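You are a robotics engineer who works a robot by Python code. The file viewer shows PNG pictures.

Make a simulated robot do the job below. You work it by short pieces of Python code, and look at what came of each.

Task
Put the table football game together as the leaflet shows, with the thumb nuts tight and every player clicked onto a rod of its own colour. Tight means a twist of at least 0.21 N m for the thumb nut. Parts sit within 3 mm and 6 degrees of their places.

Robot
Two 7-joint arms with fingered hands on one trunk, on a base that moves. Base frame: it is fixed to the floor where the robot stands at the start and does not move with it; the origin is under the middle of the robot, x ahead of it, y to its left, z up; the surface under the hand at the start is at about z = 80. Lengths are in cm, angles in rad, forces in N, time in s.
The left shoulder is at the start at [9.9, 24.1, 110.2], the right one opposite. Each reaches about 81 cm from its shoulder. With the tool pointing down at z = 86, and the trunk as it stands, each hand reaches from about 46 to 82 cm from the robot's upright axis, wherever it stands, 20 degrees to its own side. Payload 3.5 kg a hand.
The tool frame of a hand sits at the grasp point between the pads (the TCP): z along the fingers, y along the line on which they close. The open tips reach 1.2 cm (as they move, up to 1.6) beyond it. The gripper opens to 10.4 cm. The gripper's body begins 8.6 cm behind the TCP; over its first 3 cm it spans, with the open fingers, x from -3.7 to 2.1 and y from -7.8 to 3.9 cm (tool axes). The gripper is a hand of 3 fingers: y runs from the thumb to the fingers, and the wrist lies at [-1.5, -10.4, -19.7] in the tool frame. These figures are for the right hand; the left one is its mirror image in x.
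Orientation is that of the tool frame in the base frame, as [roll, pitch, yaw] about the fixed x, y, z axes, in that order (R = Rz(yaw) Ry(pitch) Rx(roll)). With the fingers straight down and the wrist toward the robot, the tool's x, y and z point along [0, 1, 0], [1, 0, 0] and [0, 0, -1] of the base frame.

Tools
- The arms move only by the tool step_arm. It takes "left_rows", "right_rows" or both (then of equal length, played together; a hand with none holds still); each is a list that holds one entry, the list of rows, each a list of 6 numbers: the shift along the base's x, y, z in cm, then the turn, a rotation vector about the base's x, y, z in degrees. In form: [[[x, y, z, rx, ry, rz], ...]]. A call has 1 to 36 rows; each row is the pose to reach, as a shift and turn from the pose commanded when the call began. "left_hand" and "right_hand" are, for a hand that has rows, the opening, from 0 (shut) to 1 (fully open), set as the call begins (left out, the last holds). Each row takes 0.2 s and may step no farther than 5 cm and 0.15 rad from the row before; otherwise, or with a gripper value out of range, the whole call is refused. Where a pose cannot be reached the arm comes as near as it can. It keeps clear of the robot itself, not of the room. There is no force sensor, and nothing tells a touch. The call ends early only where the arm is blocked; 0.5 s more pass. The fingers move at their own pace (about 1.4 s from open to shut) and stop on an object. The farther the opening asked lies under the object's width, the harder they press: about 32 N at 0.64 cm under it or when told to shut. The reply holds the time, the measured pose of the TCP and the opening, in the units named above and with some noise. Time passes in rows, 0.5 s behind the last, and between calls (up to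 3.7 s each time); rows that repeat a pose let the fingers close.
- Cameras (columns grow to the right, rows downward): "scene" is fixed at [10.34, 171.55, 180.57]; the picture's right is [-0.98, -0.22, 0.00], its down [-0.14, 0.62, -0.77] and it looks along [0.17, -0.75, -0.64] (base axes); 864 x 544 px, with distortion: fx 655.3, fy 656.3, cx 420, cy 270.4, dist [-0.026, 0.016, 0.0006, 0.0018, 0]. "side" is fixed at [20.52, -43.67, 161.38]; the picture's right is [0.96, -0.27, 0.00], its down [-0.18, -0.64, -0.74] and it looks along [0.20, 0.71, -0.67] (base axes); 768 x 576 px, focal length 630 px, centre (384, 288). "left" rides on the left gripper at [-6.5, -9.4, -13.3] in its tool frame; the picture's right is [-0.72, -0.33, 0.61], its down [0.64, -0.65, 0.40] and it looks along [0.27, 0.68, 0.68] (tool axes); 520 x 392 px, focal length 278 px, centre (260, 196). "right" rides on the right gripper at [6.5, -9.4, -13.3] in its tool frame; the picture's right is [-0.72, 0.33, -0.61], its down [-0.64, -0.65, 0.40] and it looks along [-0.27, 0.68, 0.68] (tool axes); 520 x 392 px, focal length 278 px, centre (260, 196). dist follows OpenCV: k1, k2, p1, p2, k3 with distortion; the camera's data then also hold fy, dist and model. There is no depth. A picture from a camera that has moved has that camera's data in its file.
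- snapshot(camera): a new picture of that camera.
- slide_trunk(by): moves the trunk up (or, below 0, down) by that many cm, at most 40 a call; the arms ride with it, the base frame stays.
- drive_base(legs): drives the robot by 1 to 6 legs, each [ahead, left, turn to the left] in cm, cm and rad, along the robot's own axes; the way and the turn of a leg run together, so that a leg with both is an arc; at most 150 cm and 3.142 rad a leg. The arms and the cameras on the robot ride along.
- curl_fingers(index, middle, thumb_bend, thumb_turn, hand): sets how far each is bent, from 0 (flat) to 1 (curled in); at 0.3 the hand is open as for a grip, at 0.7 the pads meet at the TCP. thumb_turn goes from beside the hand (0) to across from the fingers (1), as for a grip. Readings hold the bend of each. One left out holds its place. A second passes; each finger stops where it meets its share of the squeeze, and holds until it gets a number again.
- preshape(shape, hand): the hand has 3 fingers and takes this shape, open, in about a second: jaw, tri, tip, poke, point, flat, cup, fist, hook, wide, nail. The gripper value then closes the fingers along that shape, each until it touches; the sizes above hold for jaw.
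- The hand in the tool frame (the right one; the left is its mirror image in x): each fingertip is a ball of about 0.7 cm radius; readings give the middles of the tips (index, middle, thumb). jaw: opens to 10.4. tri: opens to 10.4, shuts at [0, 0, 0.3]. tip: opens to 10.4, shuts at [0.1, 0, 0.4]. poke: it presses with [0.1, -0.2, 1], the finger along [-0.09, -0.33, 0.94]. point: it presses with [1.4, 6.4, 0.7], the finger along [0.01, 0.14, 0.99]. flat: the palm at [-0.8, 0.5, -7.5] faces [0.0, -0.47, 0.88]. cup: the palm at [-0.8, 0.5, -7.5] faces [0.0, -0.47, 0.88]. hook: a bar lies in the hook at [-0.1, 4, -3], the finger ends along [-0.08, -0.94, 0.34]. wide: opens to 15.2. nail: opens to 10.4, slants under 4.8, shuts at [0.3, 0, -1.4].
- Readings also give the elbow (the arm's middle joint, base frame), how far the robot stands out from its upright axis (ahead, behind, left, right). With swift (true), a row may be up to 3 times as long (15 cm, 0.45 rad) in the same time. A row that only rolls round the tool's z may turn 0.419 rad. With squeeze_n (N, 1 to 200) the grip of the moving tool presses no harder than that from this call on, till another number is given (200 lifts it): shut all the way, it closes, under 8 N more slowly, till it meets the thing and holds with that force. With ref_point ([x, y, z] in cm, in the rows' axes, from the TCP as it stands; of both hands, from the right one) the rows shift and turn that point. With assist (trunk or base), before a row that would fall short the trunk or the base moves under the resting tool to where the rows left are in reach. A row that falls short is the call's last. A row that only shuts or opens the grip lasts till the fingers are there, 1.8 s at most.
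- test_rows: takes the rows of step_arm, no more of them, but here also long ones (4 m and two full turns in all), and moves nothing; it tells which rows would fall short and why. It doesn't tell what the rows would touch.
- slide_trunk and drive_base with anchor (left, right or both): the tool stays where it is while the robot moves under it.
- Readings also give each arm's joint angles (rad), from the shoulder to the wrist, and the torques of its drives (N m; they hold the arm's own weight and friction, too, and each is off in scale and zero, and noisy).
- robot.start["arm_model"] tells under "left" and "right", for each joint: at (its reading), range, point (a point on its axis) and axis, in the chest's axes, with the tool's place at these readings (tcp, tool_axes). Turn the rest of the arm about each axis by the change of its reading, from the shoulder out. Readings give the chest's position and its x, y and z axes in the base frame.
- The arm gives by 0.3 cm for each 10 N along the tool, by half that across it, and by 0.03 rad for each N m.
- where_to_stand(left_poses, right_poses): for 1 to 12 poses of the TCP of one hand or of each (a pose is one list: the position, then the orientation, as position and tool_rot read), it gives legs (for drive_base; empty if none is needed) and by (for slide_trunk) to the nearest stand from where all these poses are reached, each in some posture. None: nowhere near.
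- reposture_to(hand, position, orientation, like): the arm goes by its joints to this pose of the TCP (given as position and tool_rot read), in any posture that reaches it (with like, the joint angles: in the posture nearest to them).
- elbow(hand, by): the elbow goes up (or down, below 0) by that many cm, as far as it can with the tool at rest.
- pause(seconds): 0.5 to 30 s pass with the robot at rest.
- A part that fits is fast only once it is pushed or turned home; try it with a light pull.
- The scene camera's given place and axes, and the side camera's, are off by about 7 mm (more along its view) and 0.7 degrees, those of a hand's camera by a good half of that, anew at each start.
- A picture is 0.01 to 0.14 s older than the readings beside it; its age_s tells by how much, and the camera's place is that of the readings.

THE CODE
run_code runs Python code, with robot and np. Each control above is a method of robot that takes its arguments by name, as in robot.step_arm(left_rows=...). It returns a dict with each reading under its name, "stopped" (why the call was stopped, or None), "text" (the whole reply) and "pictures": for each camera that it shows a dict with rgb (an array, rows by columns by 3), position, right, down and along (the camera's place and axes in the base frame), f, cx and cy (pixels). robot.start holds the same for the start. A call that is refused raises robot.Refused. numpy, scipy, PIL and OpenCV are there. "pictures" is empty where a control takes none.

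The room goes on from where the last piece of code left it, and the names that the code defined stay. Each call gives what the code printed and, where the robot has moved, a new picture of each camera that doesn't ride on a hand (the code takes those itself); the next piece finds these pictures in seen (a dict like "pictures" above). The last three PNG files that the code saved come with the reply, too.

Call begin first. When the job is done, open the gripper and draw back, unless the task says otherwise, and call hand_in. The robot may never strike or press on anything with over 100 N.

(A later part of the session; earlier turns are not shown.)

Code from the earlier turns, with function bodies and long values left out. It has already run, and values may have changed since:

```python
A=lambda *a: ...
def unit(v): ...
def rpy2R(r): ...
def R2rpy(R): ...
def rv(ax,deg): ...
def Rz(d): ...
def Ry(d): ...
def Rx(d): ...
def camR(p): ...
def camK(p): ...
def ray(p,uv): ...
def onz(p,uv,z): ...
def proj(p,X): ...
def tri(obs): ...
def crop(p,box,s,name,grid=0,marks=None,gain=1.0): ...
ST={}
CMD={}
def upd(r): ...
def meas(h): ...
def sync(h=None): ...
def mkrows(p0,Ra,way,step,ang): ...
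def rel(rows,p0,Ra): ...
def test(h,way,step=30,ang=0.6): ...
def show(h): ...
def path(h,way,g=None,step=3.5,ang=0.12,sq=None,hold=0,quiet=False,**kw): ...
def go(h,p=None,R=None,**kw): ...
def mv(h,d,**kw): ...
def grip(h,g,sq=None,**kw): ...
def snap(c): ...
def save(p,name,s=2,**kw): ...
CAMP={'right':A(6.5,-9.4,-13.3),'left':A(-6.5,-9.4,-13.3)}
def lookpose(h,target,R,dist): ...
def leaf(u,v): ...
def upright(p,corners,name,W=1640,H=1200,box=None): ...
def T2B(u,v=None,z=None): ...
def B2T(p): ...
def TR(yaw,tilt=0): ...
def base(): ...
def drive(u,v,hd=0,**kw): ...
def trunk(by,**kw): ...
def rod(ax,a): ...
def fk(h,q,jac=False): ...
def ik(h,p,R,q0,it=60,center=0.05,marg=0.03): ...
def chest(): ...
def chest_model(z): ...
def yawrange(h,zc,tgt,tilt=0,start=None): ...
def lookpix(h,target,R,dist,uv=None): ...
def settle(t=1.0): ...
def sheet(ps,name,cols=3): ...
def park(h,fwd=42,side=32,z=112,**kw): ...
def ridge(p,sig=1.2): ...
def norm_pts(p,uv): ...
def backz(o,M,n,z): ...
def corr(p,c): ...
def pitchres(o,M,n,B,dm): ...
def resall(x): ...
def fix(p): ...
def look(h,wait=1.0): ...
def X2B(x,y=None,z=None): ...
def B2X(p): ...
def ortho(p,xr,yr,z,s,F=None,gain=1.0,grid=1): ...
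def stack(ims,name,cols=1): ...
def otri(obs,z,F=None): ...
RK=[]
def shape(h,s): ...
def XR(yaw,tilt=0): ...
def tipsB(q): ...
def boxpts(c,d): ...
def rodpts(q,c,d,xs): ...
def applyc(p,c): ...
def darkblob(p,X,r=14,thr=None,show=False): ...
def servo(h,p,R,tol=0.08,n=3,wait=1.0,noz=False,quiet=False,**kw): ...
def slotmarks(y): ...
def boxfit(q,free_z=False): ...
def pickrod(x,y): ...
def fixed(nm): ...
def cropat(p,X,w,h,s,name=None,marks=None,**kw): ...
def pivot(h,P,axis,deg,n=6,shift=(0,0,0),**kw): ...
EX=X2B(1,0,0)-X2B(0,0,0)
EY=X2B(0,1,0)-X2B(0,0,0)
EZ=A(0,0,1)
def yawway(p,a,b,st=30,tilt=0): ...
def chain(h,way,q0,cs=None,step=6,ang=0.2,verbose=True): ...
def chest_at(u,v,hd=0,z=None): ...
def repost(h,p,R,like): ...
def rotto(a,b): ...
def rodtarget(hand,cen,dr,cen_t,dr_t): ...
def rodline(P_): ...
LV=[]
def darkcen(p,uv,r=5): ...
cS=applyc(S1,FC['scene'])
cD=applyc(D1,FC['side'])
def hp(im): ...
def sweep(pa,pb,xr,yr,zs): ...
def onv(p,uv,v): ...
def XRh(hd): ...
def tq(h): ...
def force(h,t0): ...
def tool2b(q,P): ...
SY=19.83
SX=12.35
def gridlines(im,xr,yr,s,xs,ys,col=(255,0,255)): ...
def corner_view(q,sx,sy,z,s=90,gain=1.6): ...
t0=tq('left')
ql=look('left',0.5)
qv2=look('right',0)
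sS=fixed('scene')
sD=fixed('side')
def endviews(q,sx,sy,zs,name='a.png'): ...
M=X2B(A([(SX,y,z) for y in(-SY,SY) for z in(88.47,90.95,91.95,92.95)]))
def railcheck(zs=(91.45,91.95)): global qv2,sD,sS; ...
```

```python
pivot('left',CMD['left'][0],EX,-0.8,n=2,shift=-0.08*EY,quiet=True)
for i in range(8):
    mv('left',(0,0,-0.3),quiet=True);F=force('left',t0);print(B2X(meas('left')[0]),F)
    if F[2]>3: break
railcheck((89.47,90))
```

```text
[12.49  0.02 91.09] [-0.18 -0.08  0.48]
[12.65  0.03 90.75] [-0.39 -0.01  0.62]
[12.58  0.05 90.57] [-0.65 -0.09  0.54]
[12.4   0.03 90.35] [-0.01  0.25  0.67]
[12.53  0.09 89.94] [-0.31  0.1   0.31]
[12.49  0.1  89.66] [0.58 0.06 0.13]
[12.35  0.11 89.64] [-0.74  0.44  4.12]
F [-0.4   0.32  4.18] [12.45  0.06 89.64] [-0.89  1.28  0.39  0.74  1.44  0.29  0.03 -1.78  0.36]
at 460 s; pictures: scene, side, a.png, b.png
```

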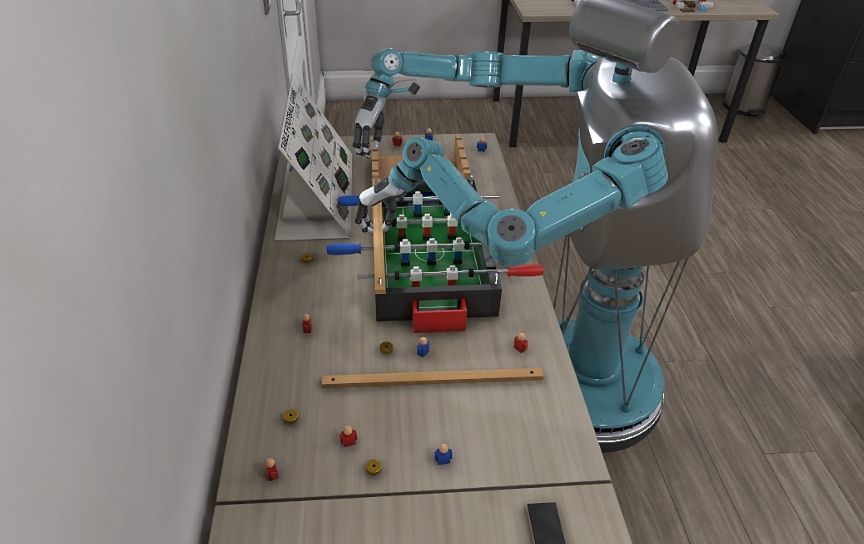

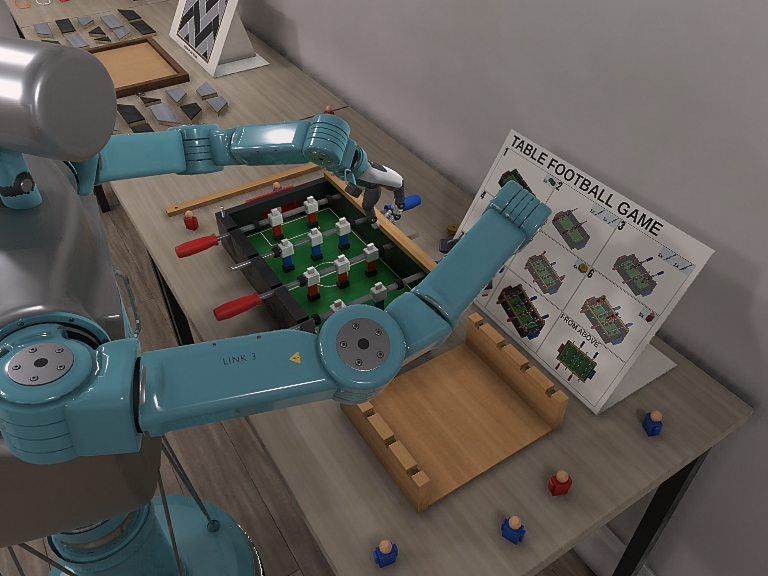

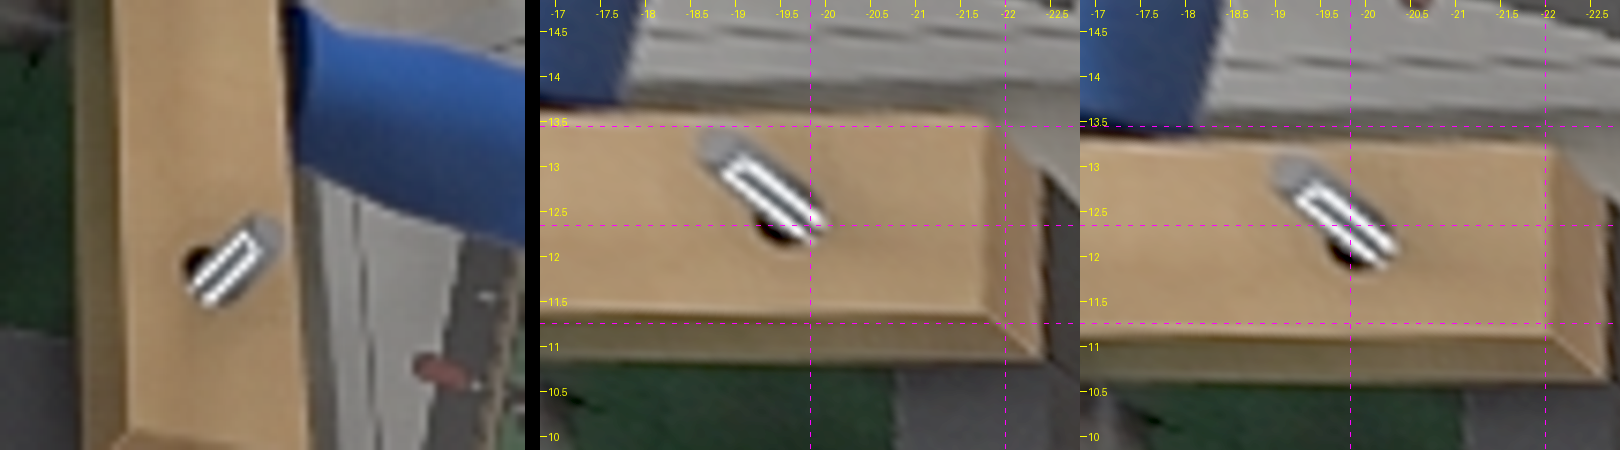

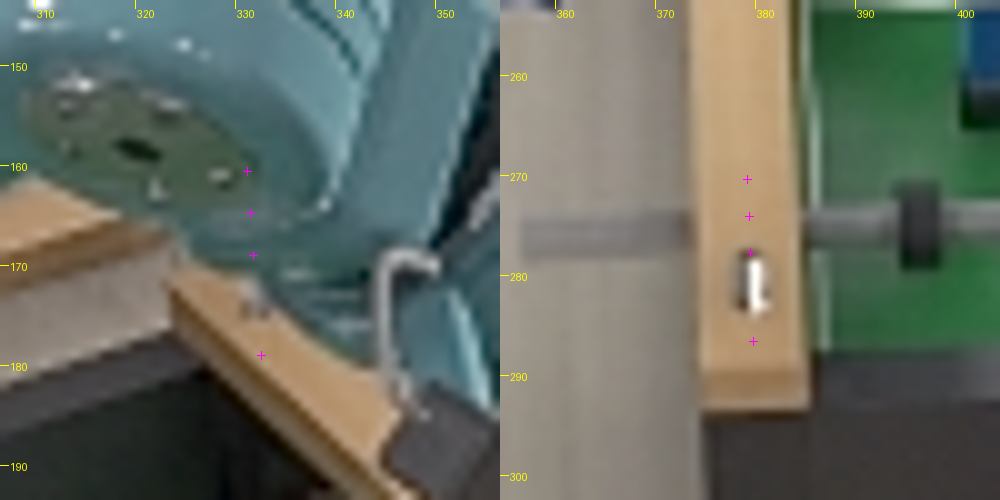

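```python
grip('left',0.35,hold=2,quiet=True);mv('left',(0,0,12),step=2,quiet=True)
path('right',[(CMD['right'][0]+A(0,0,8)-8*EX,None)],quiet=True);park('right',fwd=42,side=30,z=108,quiet=True)
def headmask(p):
    im=p['rgb'].astype(float);r,g,b=im[...,0],im[...,1],im[...,2]
    return (r>70)&(g/r>0.6)&(g/r<0.8)&(b/r>0.45)&(b/r<0.66)
HP={}
for n,ob in dict(r1=[(cS,(306,316.5)),(cD,(386.5,170)),(LV[0],(196,124)),(LV[1],(203,161))],r2=[(cS,(521,336)),(cD,(188.5,213.5)),(LV[2],(219,366)),(LV[4],(70,315))],r3=[(cS,(347,429.5)),(cD,(294.5,130)),(LV[2],(243,78))],r4=[(cS,(269.5,461.5)),(cD,(328,108)),(LV[2],(258,8))],b1=[(cS,(422.5,340)),(LV[1],(102,362)),(LV[4],(236,373))],b2=[(cS,(443,447.5)),(cD,(225.5,140)),(LV[2],(147,123)),(LV[3],(132,223))],
  r5=[(cD,(562,476.5)),(RK[1],(214,111))],b3=[(cD,(656,417)),(RK[0],(312,110)),(RK[1],(112,11))],b4=[(cD,(516,522.5)),(RK[1],(268,149)),(RK[3],(239,289))],b5=[(cD,(384.5,546.5)),(RK[3],(106,329))]).items():
    X,e=tri(ob);HP[n]=B2X(X);print(n,HP[n],e)
stack([cropat(LV[i],X2B(HP[n]-A(0,0,1.3)),50,50,8,None,gain=1.4) for i,n in((1,'b1'),(4,'b1'),(3,'b2'),(2,'b2'),(4,'r2'),(2,'r2'),(0,'r1'),(1,'r1'))],'a.png',4)
```

```text
r1 [28.26 23.18 83.79] [0.06 0.2  0.19 0.04]
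r2 [-16.54  31.5   83.75] [0.18 0.1  0.15 0.2 ]
r3 [19.14 52.77 83.42] [0.08 0.11 0.04]
r4 [32.26 58.76 83.5 ] [0.15 0.2  0.06]
b1 [ 3.95 31.4  83.56] [0.07 0.13 0.11]
b2 [ 2.35 57.71 83.46] [0.03 0.1  0.18 0.13]
r5 [  5.59 -56.98  83.72] [0.06 0.06]
b3 [ 24.31 -57.22  83.79] [0.06 0.25 0.22]
b4 [ -4.64 -58.68  84.1 ] [0.23 0.08 0.16]
b5 [-20.25 -52.05  83.54] [0.03 0.03]
at 467 s; pictures: scene, side, a.png
```

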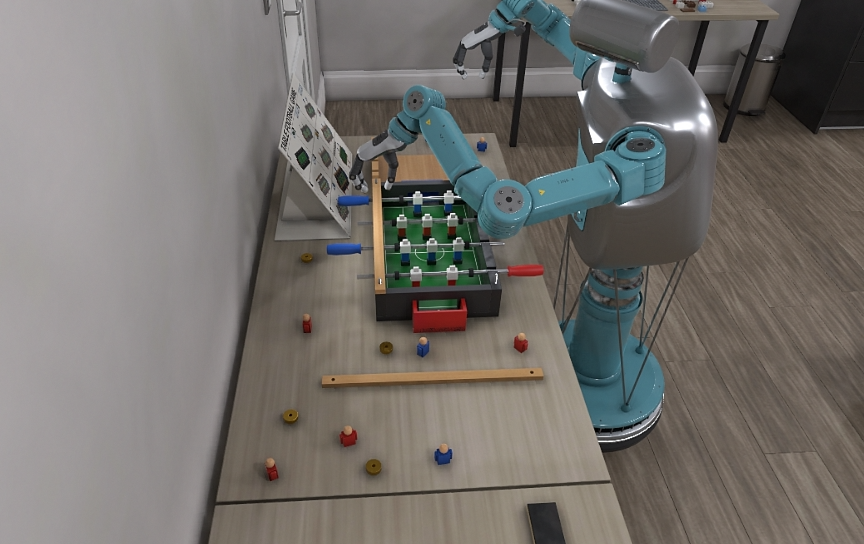

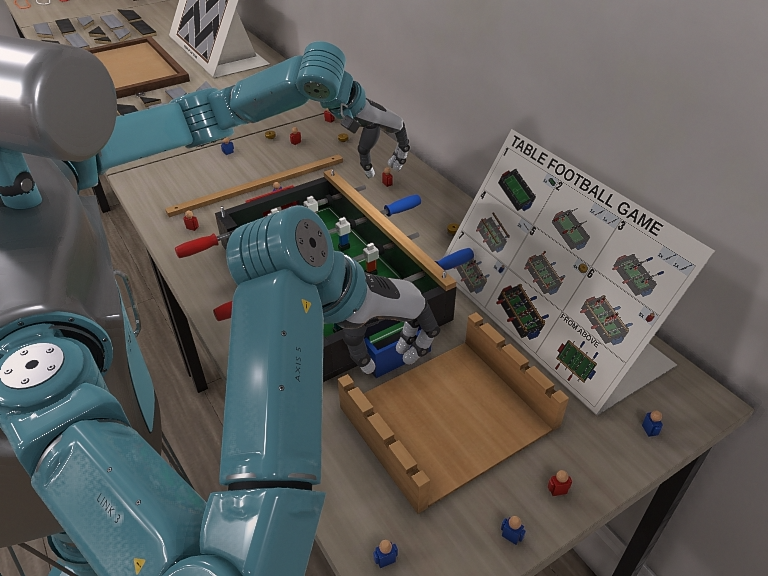

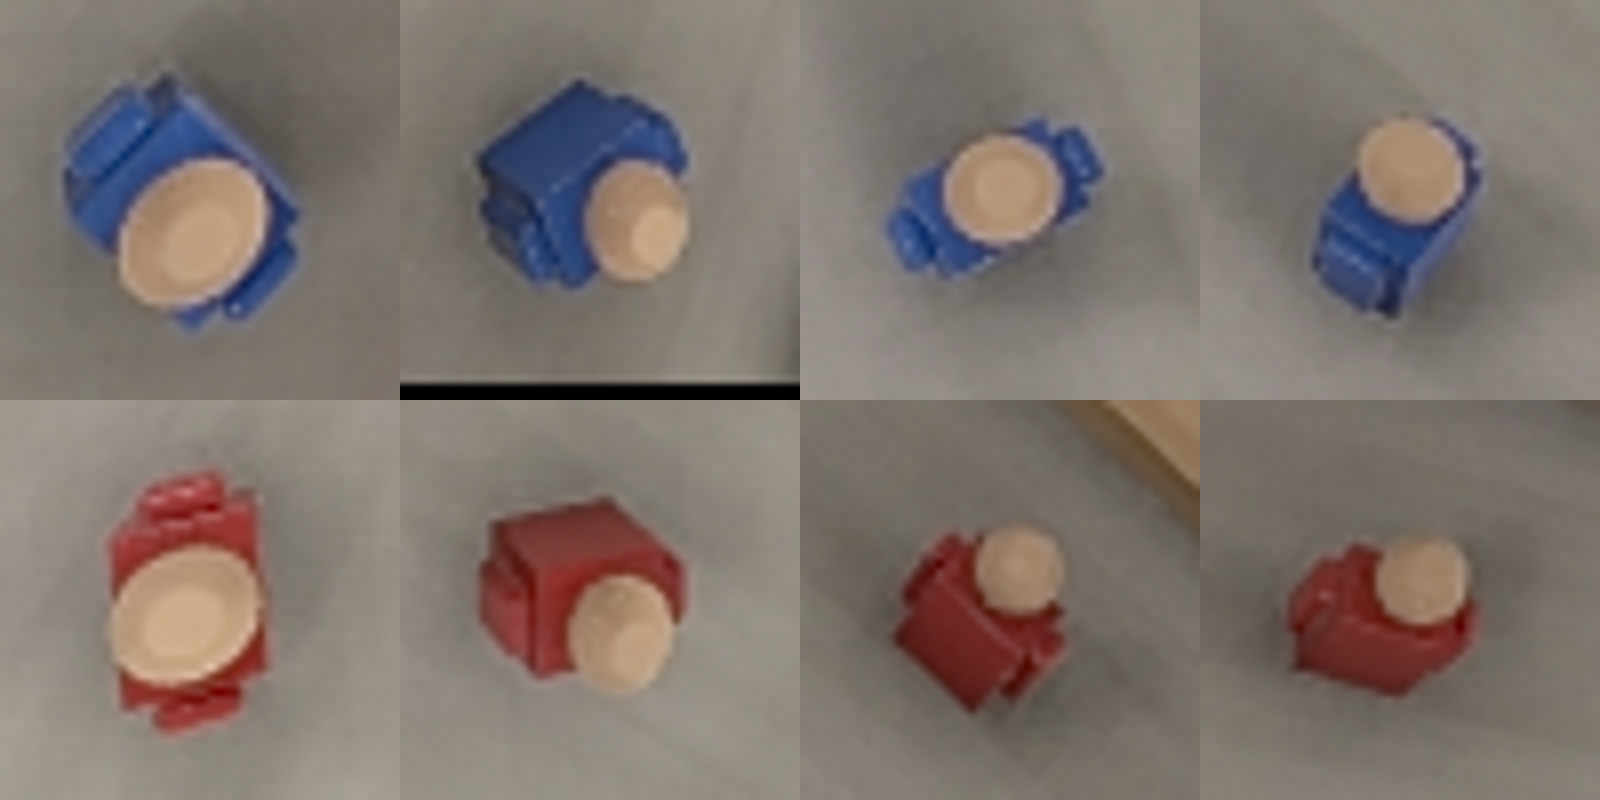

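```python
pB=X2B(2.38,38.93,81.25)
for u,v,hd,z in((-6,50,0,113),(-6,45,20,113),(-8,55,30,113),(-8,40,30,113)):
    print(u,v,hd,z);chain('left',[(pB+A(0,0,16),XR(0)),(pB+A(0,0,16),XR(90)),(pB,XR(90))],ST['left_joint angles'],chest_at(u,v,hd,z))
pN=X2B(-12.35,0,90)
for u,v,hd,z in((-20,28,0,113),(-16,24,0,113)):
    print(u,v,hd,z);chain('left',[(pN+A(0,0,8),XR(0)),(pN,XR(0))],ST['left_joint angles'],chest_at(u,v,hd,z))
```

```text
-6 50 0 113
[ 1.22  0.84 -0.7   1.98  0.88 -1.67  0.76] 0.0
[ 2.23  0.44 -2.13  1.51  1.62 -1.78  2.47] 0.0
[ 1.78  0.46 -1.98  1.44  1.28 -1.72  2.58] 0.0
-6 45 20 113
[ 1.31  0.28 -0.67  1.53  0.68 -1.63  0.38] 0.0
[ 2.05 -0.04 -1.99  0.93  1.5  -1.74  2.08] 0.0
[ 1.63 -0.05 -1.8   0.83  1.07 -1.66  2.15] 0.0
-8 55 30 113
[ 1.44 -0.19 -0.84  1.15  0.57 -1.5   0.43] 0.01
[ 1.82 -0.37 -1.4   0.53  0.87 -1.86  1.95] 9.23
[ 1.48 -0.37 -1.47  0.49  0.66 -1.66  2.06] 10.61
-8 40 30 113
[ 1.41 -0.06 -0.52  1.04  0.53 -1.49  0.04] 0.0
[ 1.85 -0.37 -1.57  0.28  0.97 -1.65  1.65] 1.81
[ 1.55 -0.37 -1.57  0.25  0.78 -1.42  1.79] 2.43
-20 28 0 113
[ 1.61  0.5  -1.2   1.91  0.89 -1.71  1.23] 0.01
[ 1.4   0.51 -1.23  1.92  0.69 -1.62  1.23] 0.0
-16 24 0 113
[ 1.62  0.67 -1.22  2.13  0.96 -1.72  1.29] 0.0
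[ 1.4   0.68 -1.25  2.14  0.73 -1.63  1.3 ] 0.0
at 467 s; pictures: none, as the robot has not moved
```

```python
go('left',X2B(5,0,104),XR(0),quiet=True)
drive(-6,49,0)
way=[(pB+A(0,0,18),XR(0)),(pB+A(0,0,16),XR(89.4)),(pB+A(0,0,4),XR(89.4))]
t=test('left',way+[(pB,None)]);print(t)
if 'every' in t:
    path('left',way[:2],quiet=True)
    q=servo('left',*way[2],step=2)
    M2=X2B(A([(x,38.93-0.01*(x-2.4)+d,81.1) for d in(-1.1,1.1) for x in(-19.6,-8,6,10,14)]+[(-17.46,39.13,81.1)]))
    save(q,'a.png',marks=proj(q,M2),gain=1.3)
```

```text
base (array([-5.79, 48.35]), np.float64(-0.2415197207192108)) None
every row is in reach
left fingertips at the last pose, as now bent (base frame): [[25.7, 89.8, 80.8], [24.1, 89.3, 80.8], [26.4, 84.5, 80.9]]
left servo at [ 2.4  38.9  85.27] err [ 0.03 -0.03  0.02] [ 0.   -0.07 -0.18] w 3.59 q [1.925, 0.51, -2.054, 1.518, 1.365, -1.707, 2.548]
at 480 s; pictures: scene, side, a.png
```

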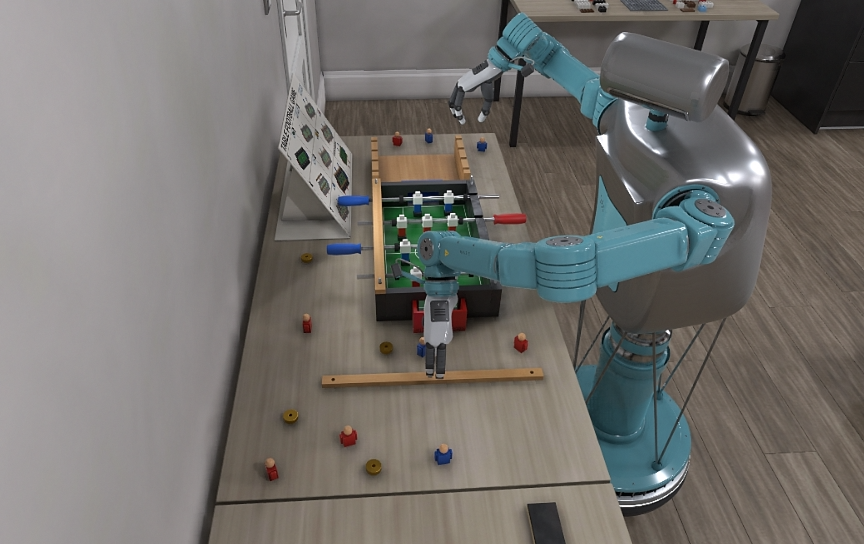

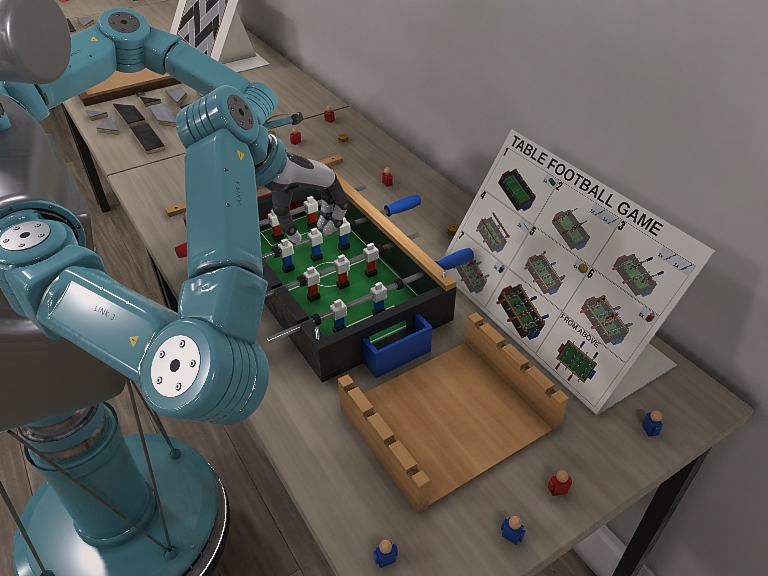

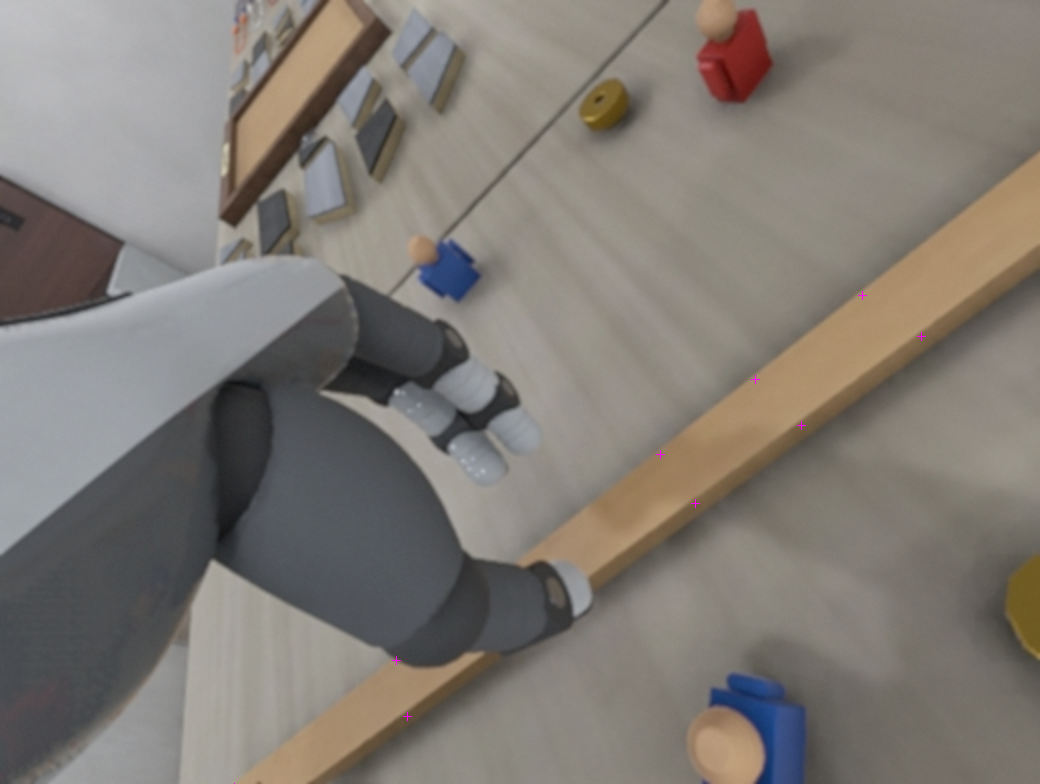

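```python
def touchdown(h,zfast,zmin,dz=0.1,thr=1.5,verbose=False):
    p=CMD[h][0].copy();p[2]=zfast;go(h,p,None,step=0.8,quiet=True);settle(0.5);t0=tq(h)
    while CMD[h][0][2]>zmin:
        mv(h,(0,0,-dz),quiet=True);F=force(h,t0)
        if verbose: print(meas(h)[0][2],F)
        if F[2]>thr: break
    print('touch at cmd z',round(CMD[h][0][2],2),'meas',B2X(meas(h)[0]),'F',F);return F
touchdown('left',81.6,80.8)
mv('left',(0,0,0.05),quiet=True)
grip('left',0,sq=10,hold=3,quiet=True)
q1=look('left',0.5);print(q1['tips'].ravel(),ST['left_gripper_width'])
mv('left',(0,0,2),step=0.6,quiet=True)
q2=look('left',1);print(q2['tips'].ravel(),ST['left_gripper_width'])
if ST['left_gripper_width']>1.3:
    path('left',[(pB+A(0,0,17),None,2),(X2B(0,36,98),XR(0))],ang=0.09)
    drive(-18,66,0)
    q3=look('left',0.5);print(q3['tips'].ravel(),ST['left_gripper_width'],B2X(q3['hand'][0]))
    sheet([q1,q2,q3],'a.png',3)
```

```text
touch at cmd z 81.1 meas [ 2.29 38.88 81.23] F [-0.21  0.18  1.8 ]
[-0.97  1.34  0.49  0.88  1.54  0.45 -0.05 -1.8   0.3 ] 1.7
[-0.97  1.34  0.49  0.88  1.54  0.45 -0.05 -1.8   0.3 ] 1.6
left p [24.12 83.65 97.99] err [-0.13  0.05 -0.01] rerr [-0.12  0.   -0.24] w 1.67 q [2.274, 1.014, -1.99, 2.084, 1.218, -1.145, 1.159]
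base (array([-18.09,  66.26]), np.float64(0.15955073587236512)) None
[-0.97  1.43  0.37  0.92  1.46  0.4  -0.05 -1.8   0.3 ] 1.67 [-12.24  53.68  98.02]
at 498 s; pictures: scene, side, a.png
```

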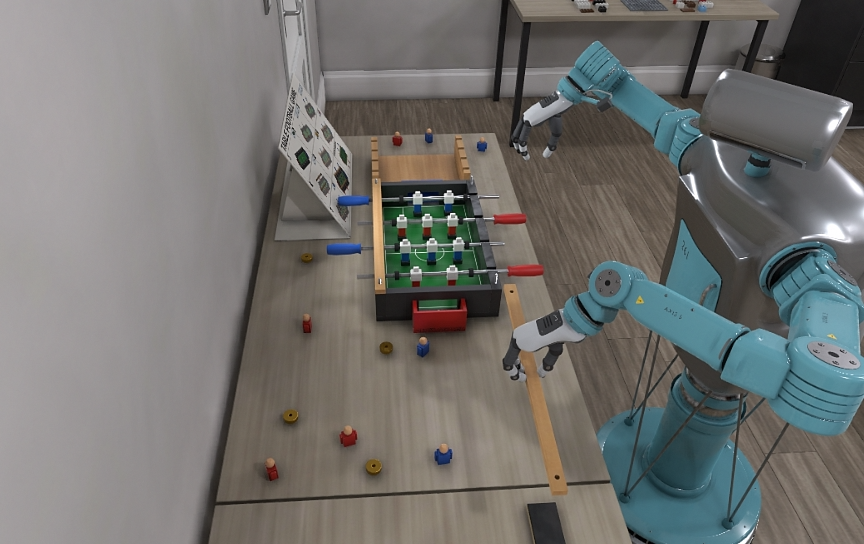

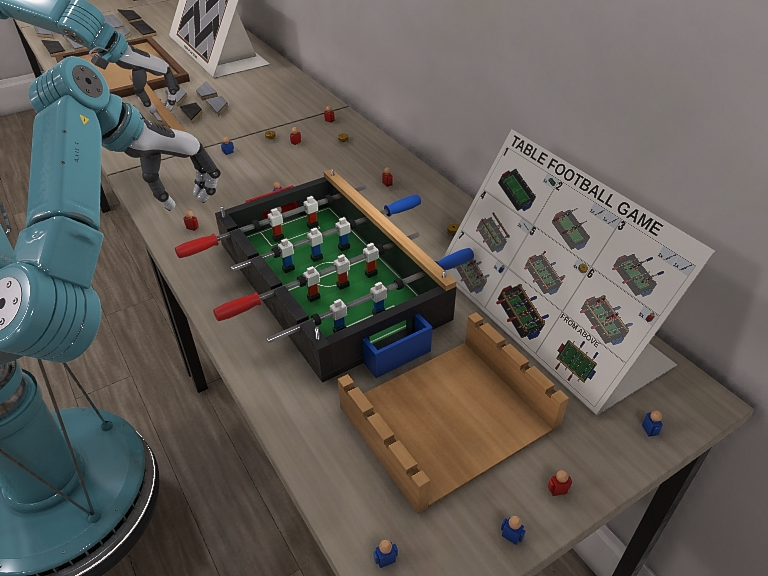

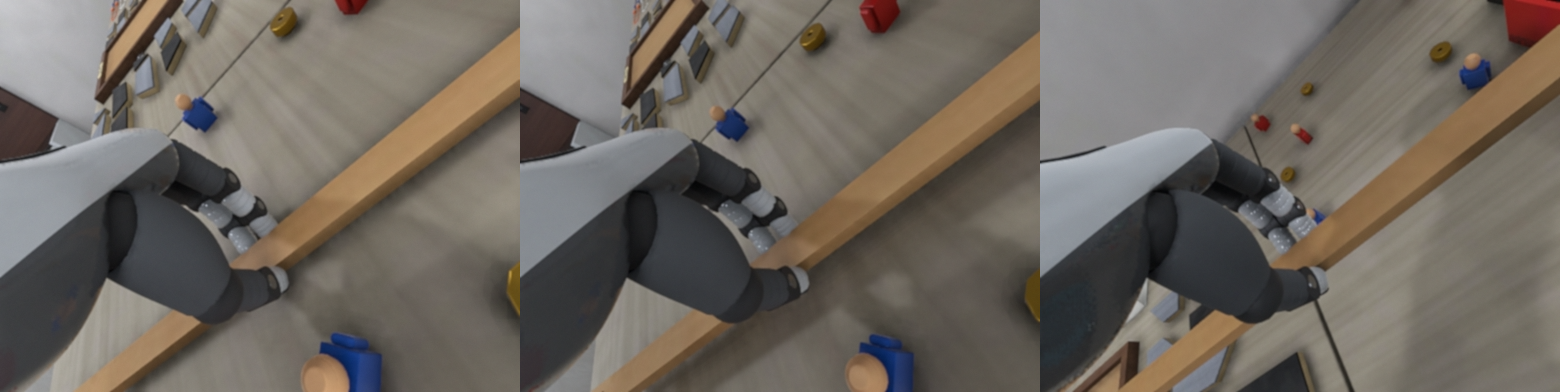

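```python
drive(-18,26,0)
go('left',X2B(-SX+0.2,0,97),XR(0),step=2,quiet=True)
go('left',X2B(-SX+0.2,0,93.8),Rx(0)@rv(EX,1.2)@XR(0),step=1)
Rv2=XR(55,0);pv2=lookpix('right',X2B(-SX,-SY,91),Rv2,23,(200,160));print(B2X(pv2),B2X(pv2+Rv2@CAMP['right']))
way=[(pv2+A(0,0,8)-4*EY,XR(30)),(pv2,Rv2)]
t=test('right',way);print(t)
if 'every' in t:
    path('right',way);qv2=look('right');sS=fixed('scene');sD=fixed('side')
    M=X2B(A([(-SX,y,z) for y in(-SY,SY) for z in(88.47,90.95,91.95,92.95,93.95)]))
    stack([cropat(qv2,X2B(-SX,-SY,91),70,60,7.5,None,M,gain=1.4),corner_view(qv2,-1,-1,88.47),corner_view(qv2,-1,-1,93.2)],'a.png',3)
    stack([cropat(sD,X2B(-SX,SY,91),50,50,10,None,M,gain=1.4,grid=10),cropat(sS,X2B(-SX,SY,91),50,50,10,None,M,gain=1.4,grid=10),cropat(sS,X2B(-SX,-SY,91),50,50,10,None,M,gain=1.4,grid=10)],'b.png',3)
```

```text
base (array([-17.89,  25.38]), np.float64(-0.12692816169304422)) None
left p [22.93 45.66 93.73] err [ 0.05  0.03 -0.07] rerr [ 0.3  -0.19 -0.02] w 1.7 q [2.161, 0.583, -1.972, 2.037, 1.1, -1.223, 1.571]
[-11.12 -28.18  94.64] [-21.84 -32.15 107.94]
every row is in reach
right fingertips at the last pose, as now bent (base frame): [[31.7, 21.4, 94.2], [33.4, 20.9, 94.2], [31.1, 16.7, 94.3]]
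right p [31.95 18.86 94.71] err [ 0.05 -0.05  0.07] rerr [0.23 0.23 0.17] w 3.04 q [1.461, 0.843, -1.082, 1.805, 1.473, -1.213, -0.072]
at 507 s; pictures: scene, side, a.png, b.png
```

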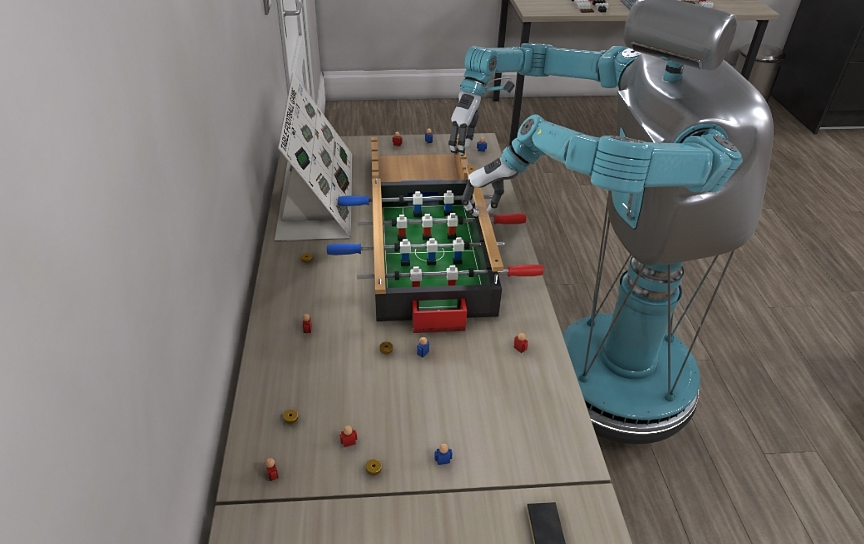

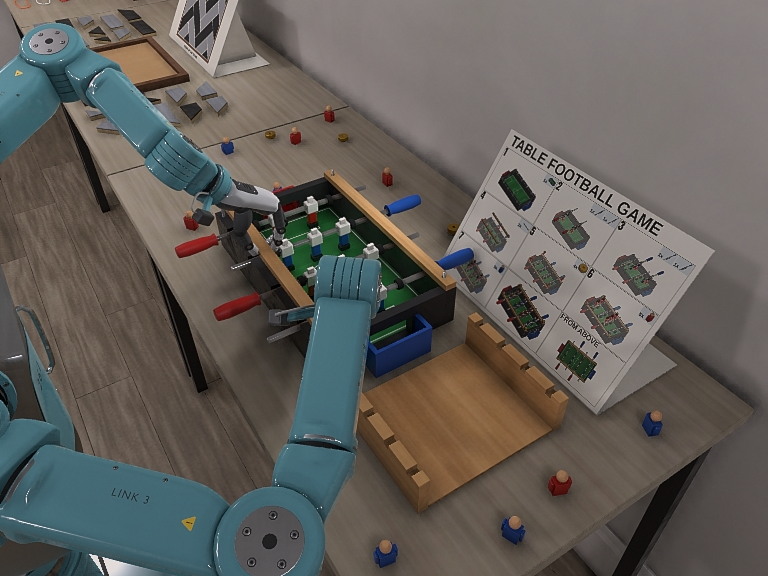

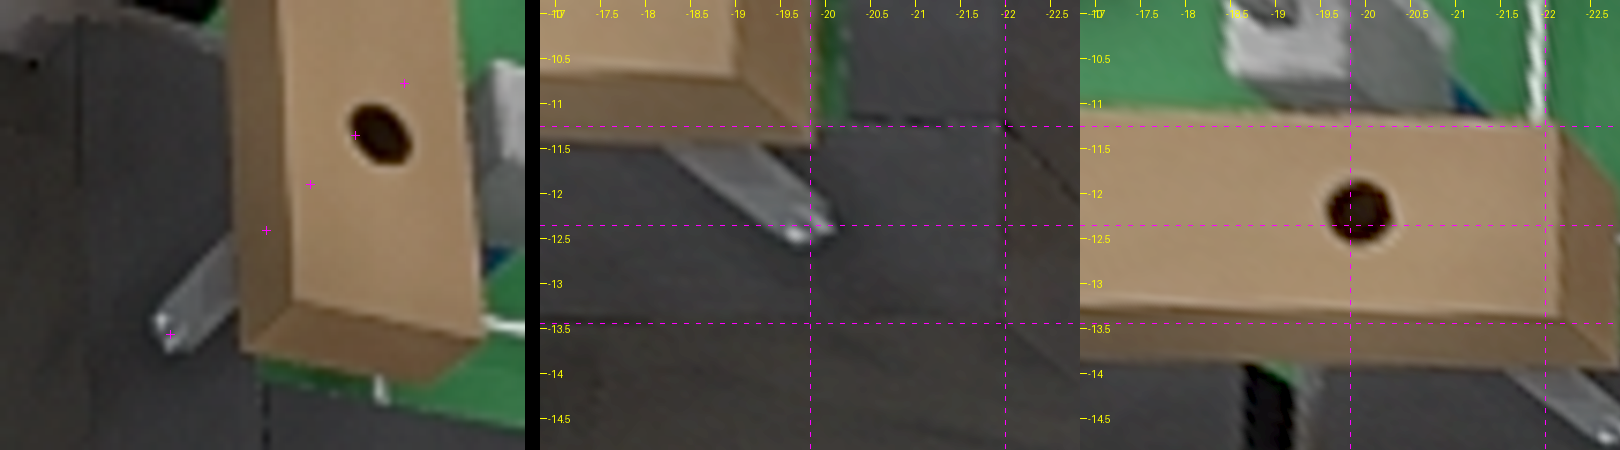

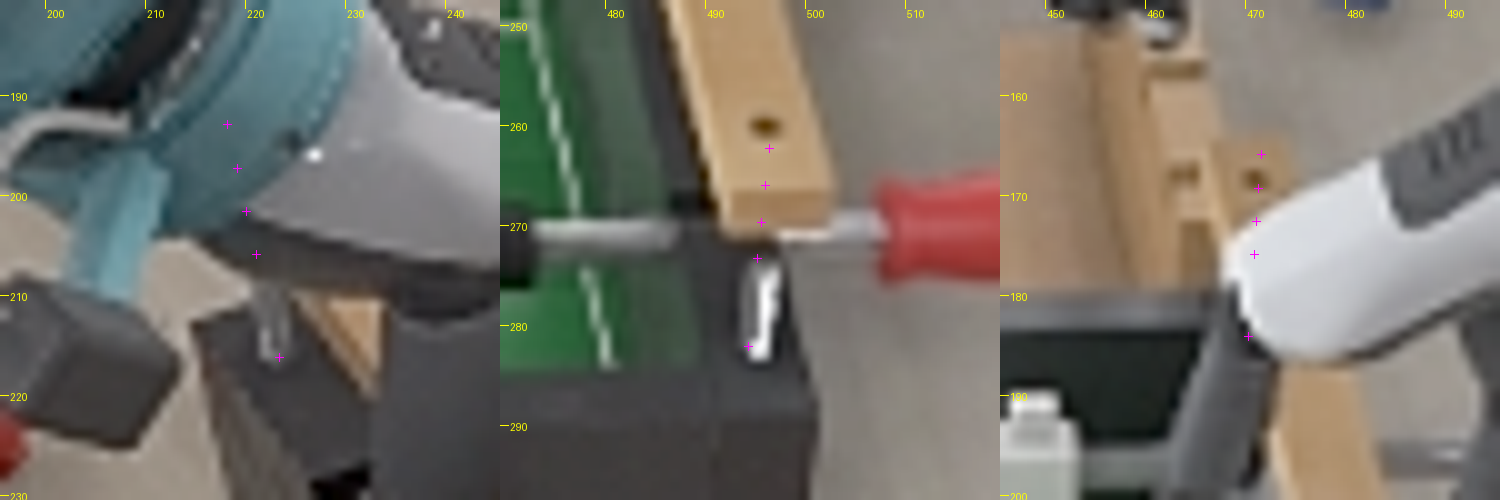

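```python
print(B2X(tri([(sS,darkcen(sS,(471,168.3),2)),(qv2,darkcen(qv2,proj(qv2,X2B(-12.2,-19.92,93.2)),8))])[0]))
def railcheck(zs=(91.45,91.95)):
    global qv2,sS,sD
    ql=look('left',0.5);print('F',force('left',t0),B2X(ql['hand'][0]),ql['tips'].ravel())
    qv2=look('right',0);sS=fixed('scene')
    endviews(qv2,-1,-1,zs)
    stack([cropat(sS,X2B(-SX,SY,91),50,50,10,None,M,gain=1.4,grid=10),cropat(sS,X2B(-SX,-SY,91),50,50,10,None,M,gain=1.4,grid=10)],'b.png',2)
pivot('left',CMD['left'][0],EZ,0.2,n=2,shift=0.08*EY-0.16*EX-0.4*EZ,quiet=True);settle(0.5);t0=tq('left')
mv('left',(0,0,-1.2),step=0.3)
railcheck()
```

```text
[-12.24 -19.89  93.16]
left p [22.74 45.63 92.19] err [ 0.04 -0.03 -0.01] rerr [ 0.28 -0.13 -0.16] w 1.7 q [2.122, 0.585, -1.99, 2.046, 1.049, -1.215, 1.599]
F [-0.21 -0.12  0.38] [-12.32   0.1   92.21] [-0.97  1.43  0.37  0.79  1.42  0.22 -0.05 -1.8   0.3 ]
at 509 s; pictures: scene, side, a.png, b.png
```

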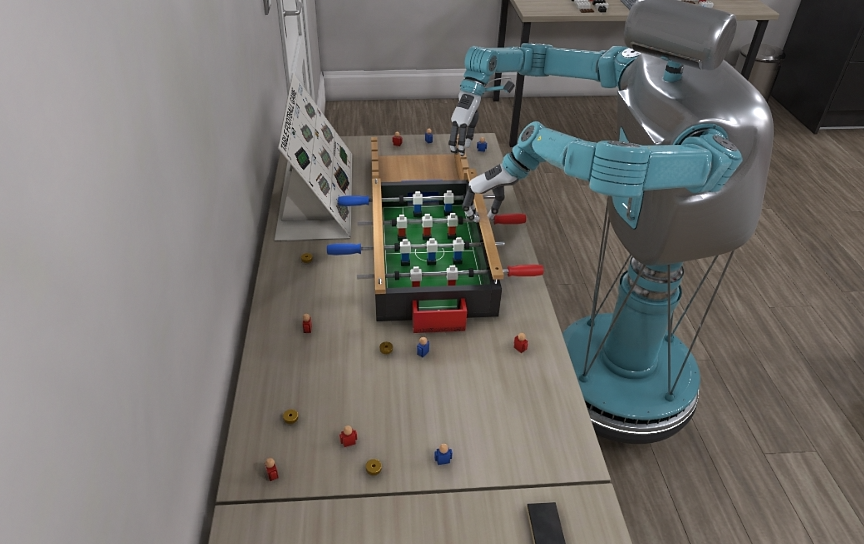

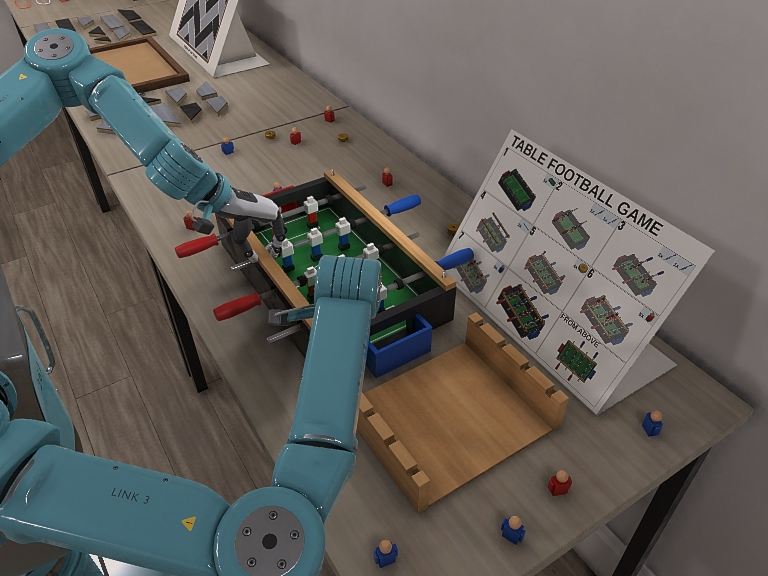

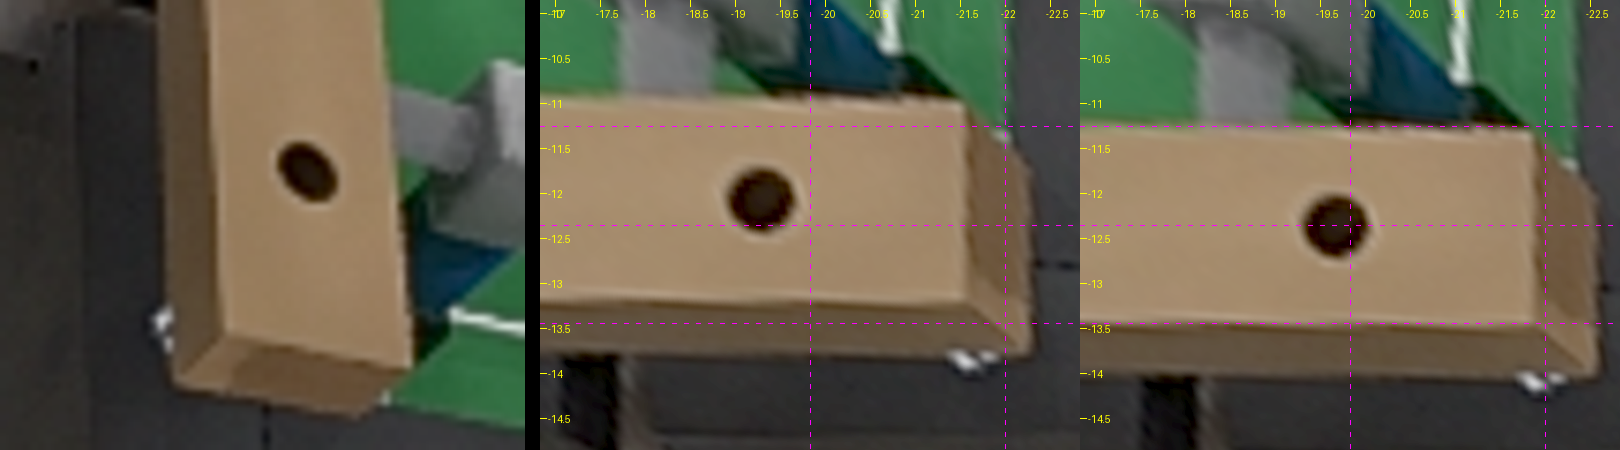

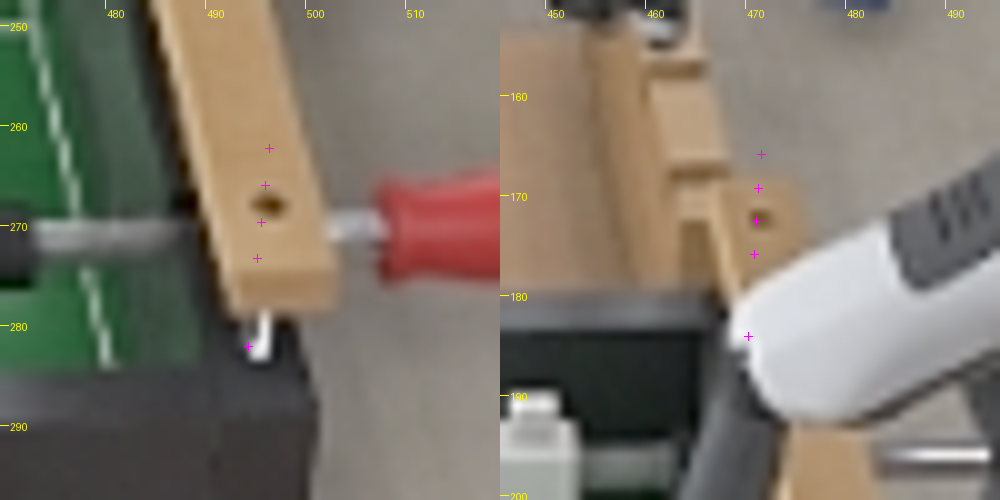

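```python
pivot('left',CMD['left'][0],EX,0.8,n=3,shift=-0.13*EY+0.08*EX-0.1*EZ)
railcheck()
```

```text
left p [22.86 45.59 92.  ] err [ 0.05  0.03 -0.1 ] rerr [-0.12 -0.19 -0.27] w 1.74 q [2.119, 0.574, -1.991, 2.039, 1.045, -1.22, 1.599]
F [ 0.28 -0.09 -0.3 ] [-12.15  -0.01  92.04] [-0.97  1.43  0.37  0.86  1.52  0.29 -0.05 -1.8   0.3 ]
at 511 s; pictures: scene, side, a.png, b.png
```

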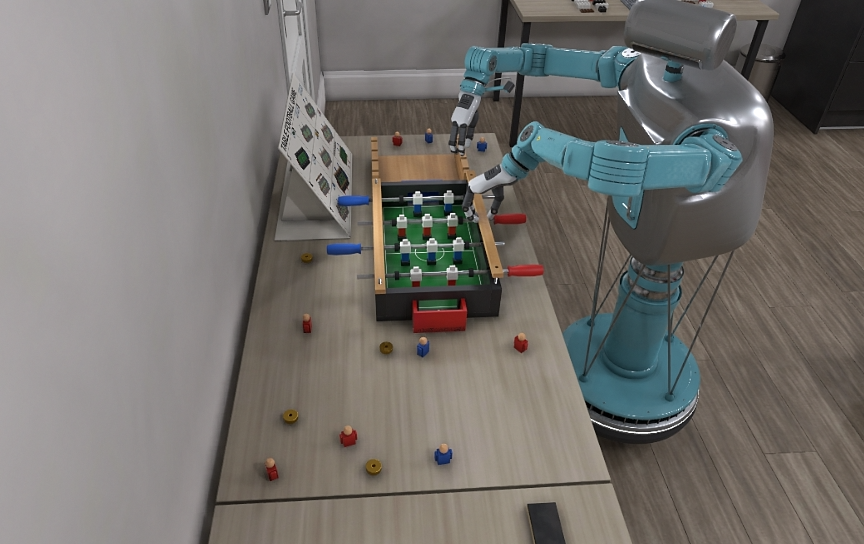

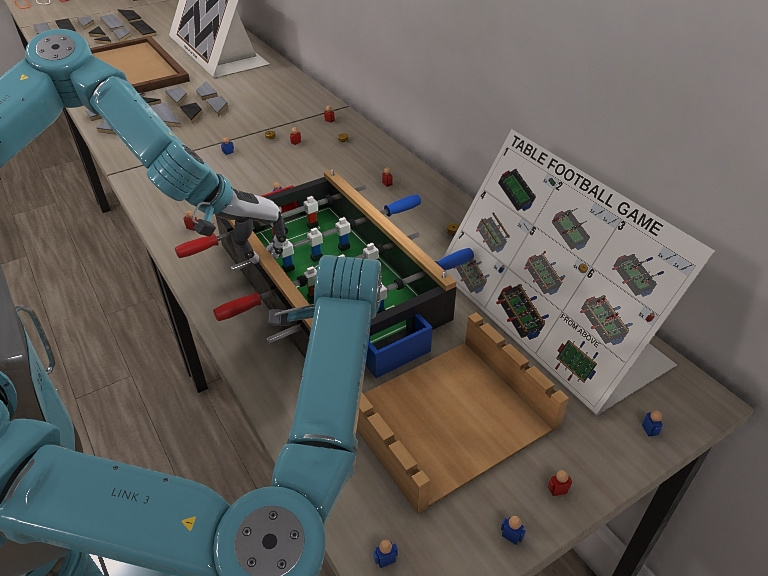

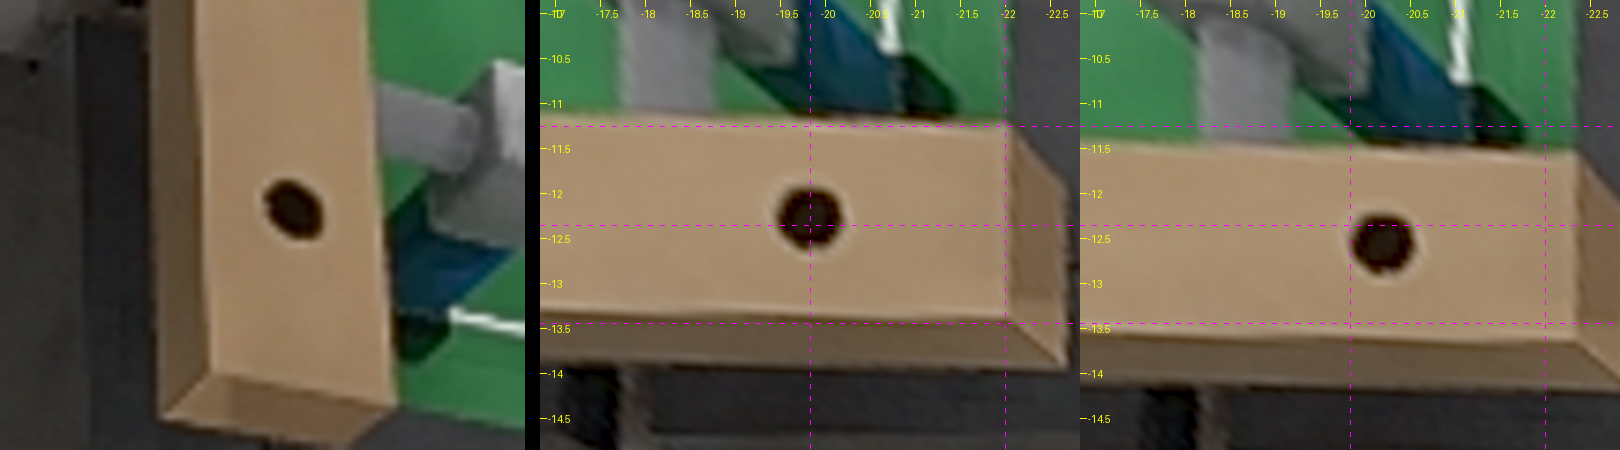

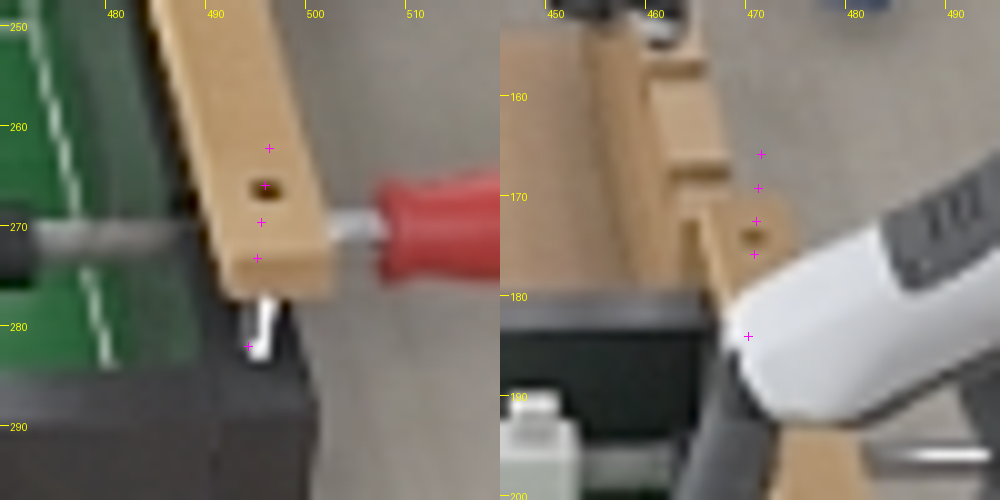

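```python
pivot('left',X2B(-SX,-SY,91.4),EX,-2.0,n=5,shift=-0.04*EX-0.1*EZ)
railcheck((91.0,91.45))
```

```text
left p [22.79 45.65 91.17] err [ 0.02  0.09 -0.14] rerr [ 0.25 -0.03  0.02] w 1.74 q [2.094, 0.593, -1.991, 2.044, 1.019, -1.196, 1.616]
F [ 0.39  0.02 -0.43] [-12.23   0.07  91.23] [-0.97  1.43  0.37  0.86  1.52  0.29 -0.05 -1.8   0.3 ]
at 513 s; pictures: scene, side, a.png, b.png
```

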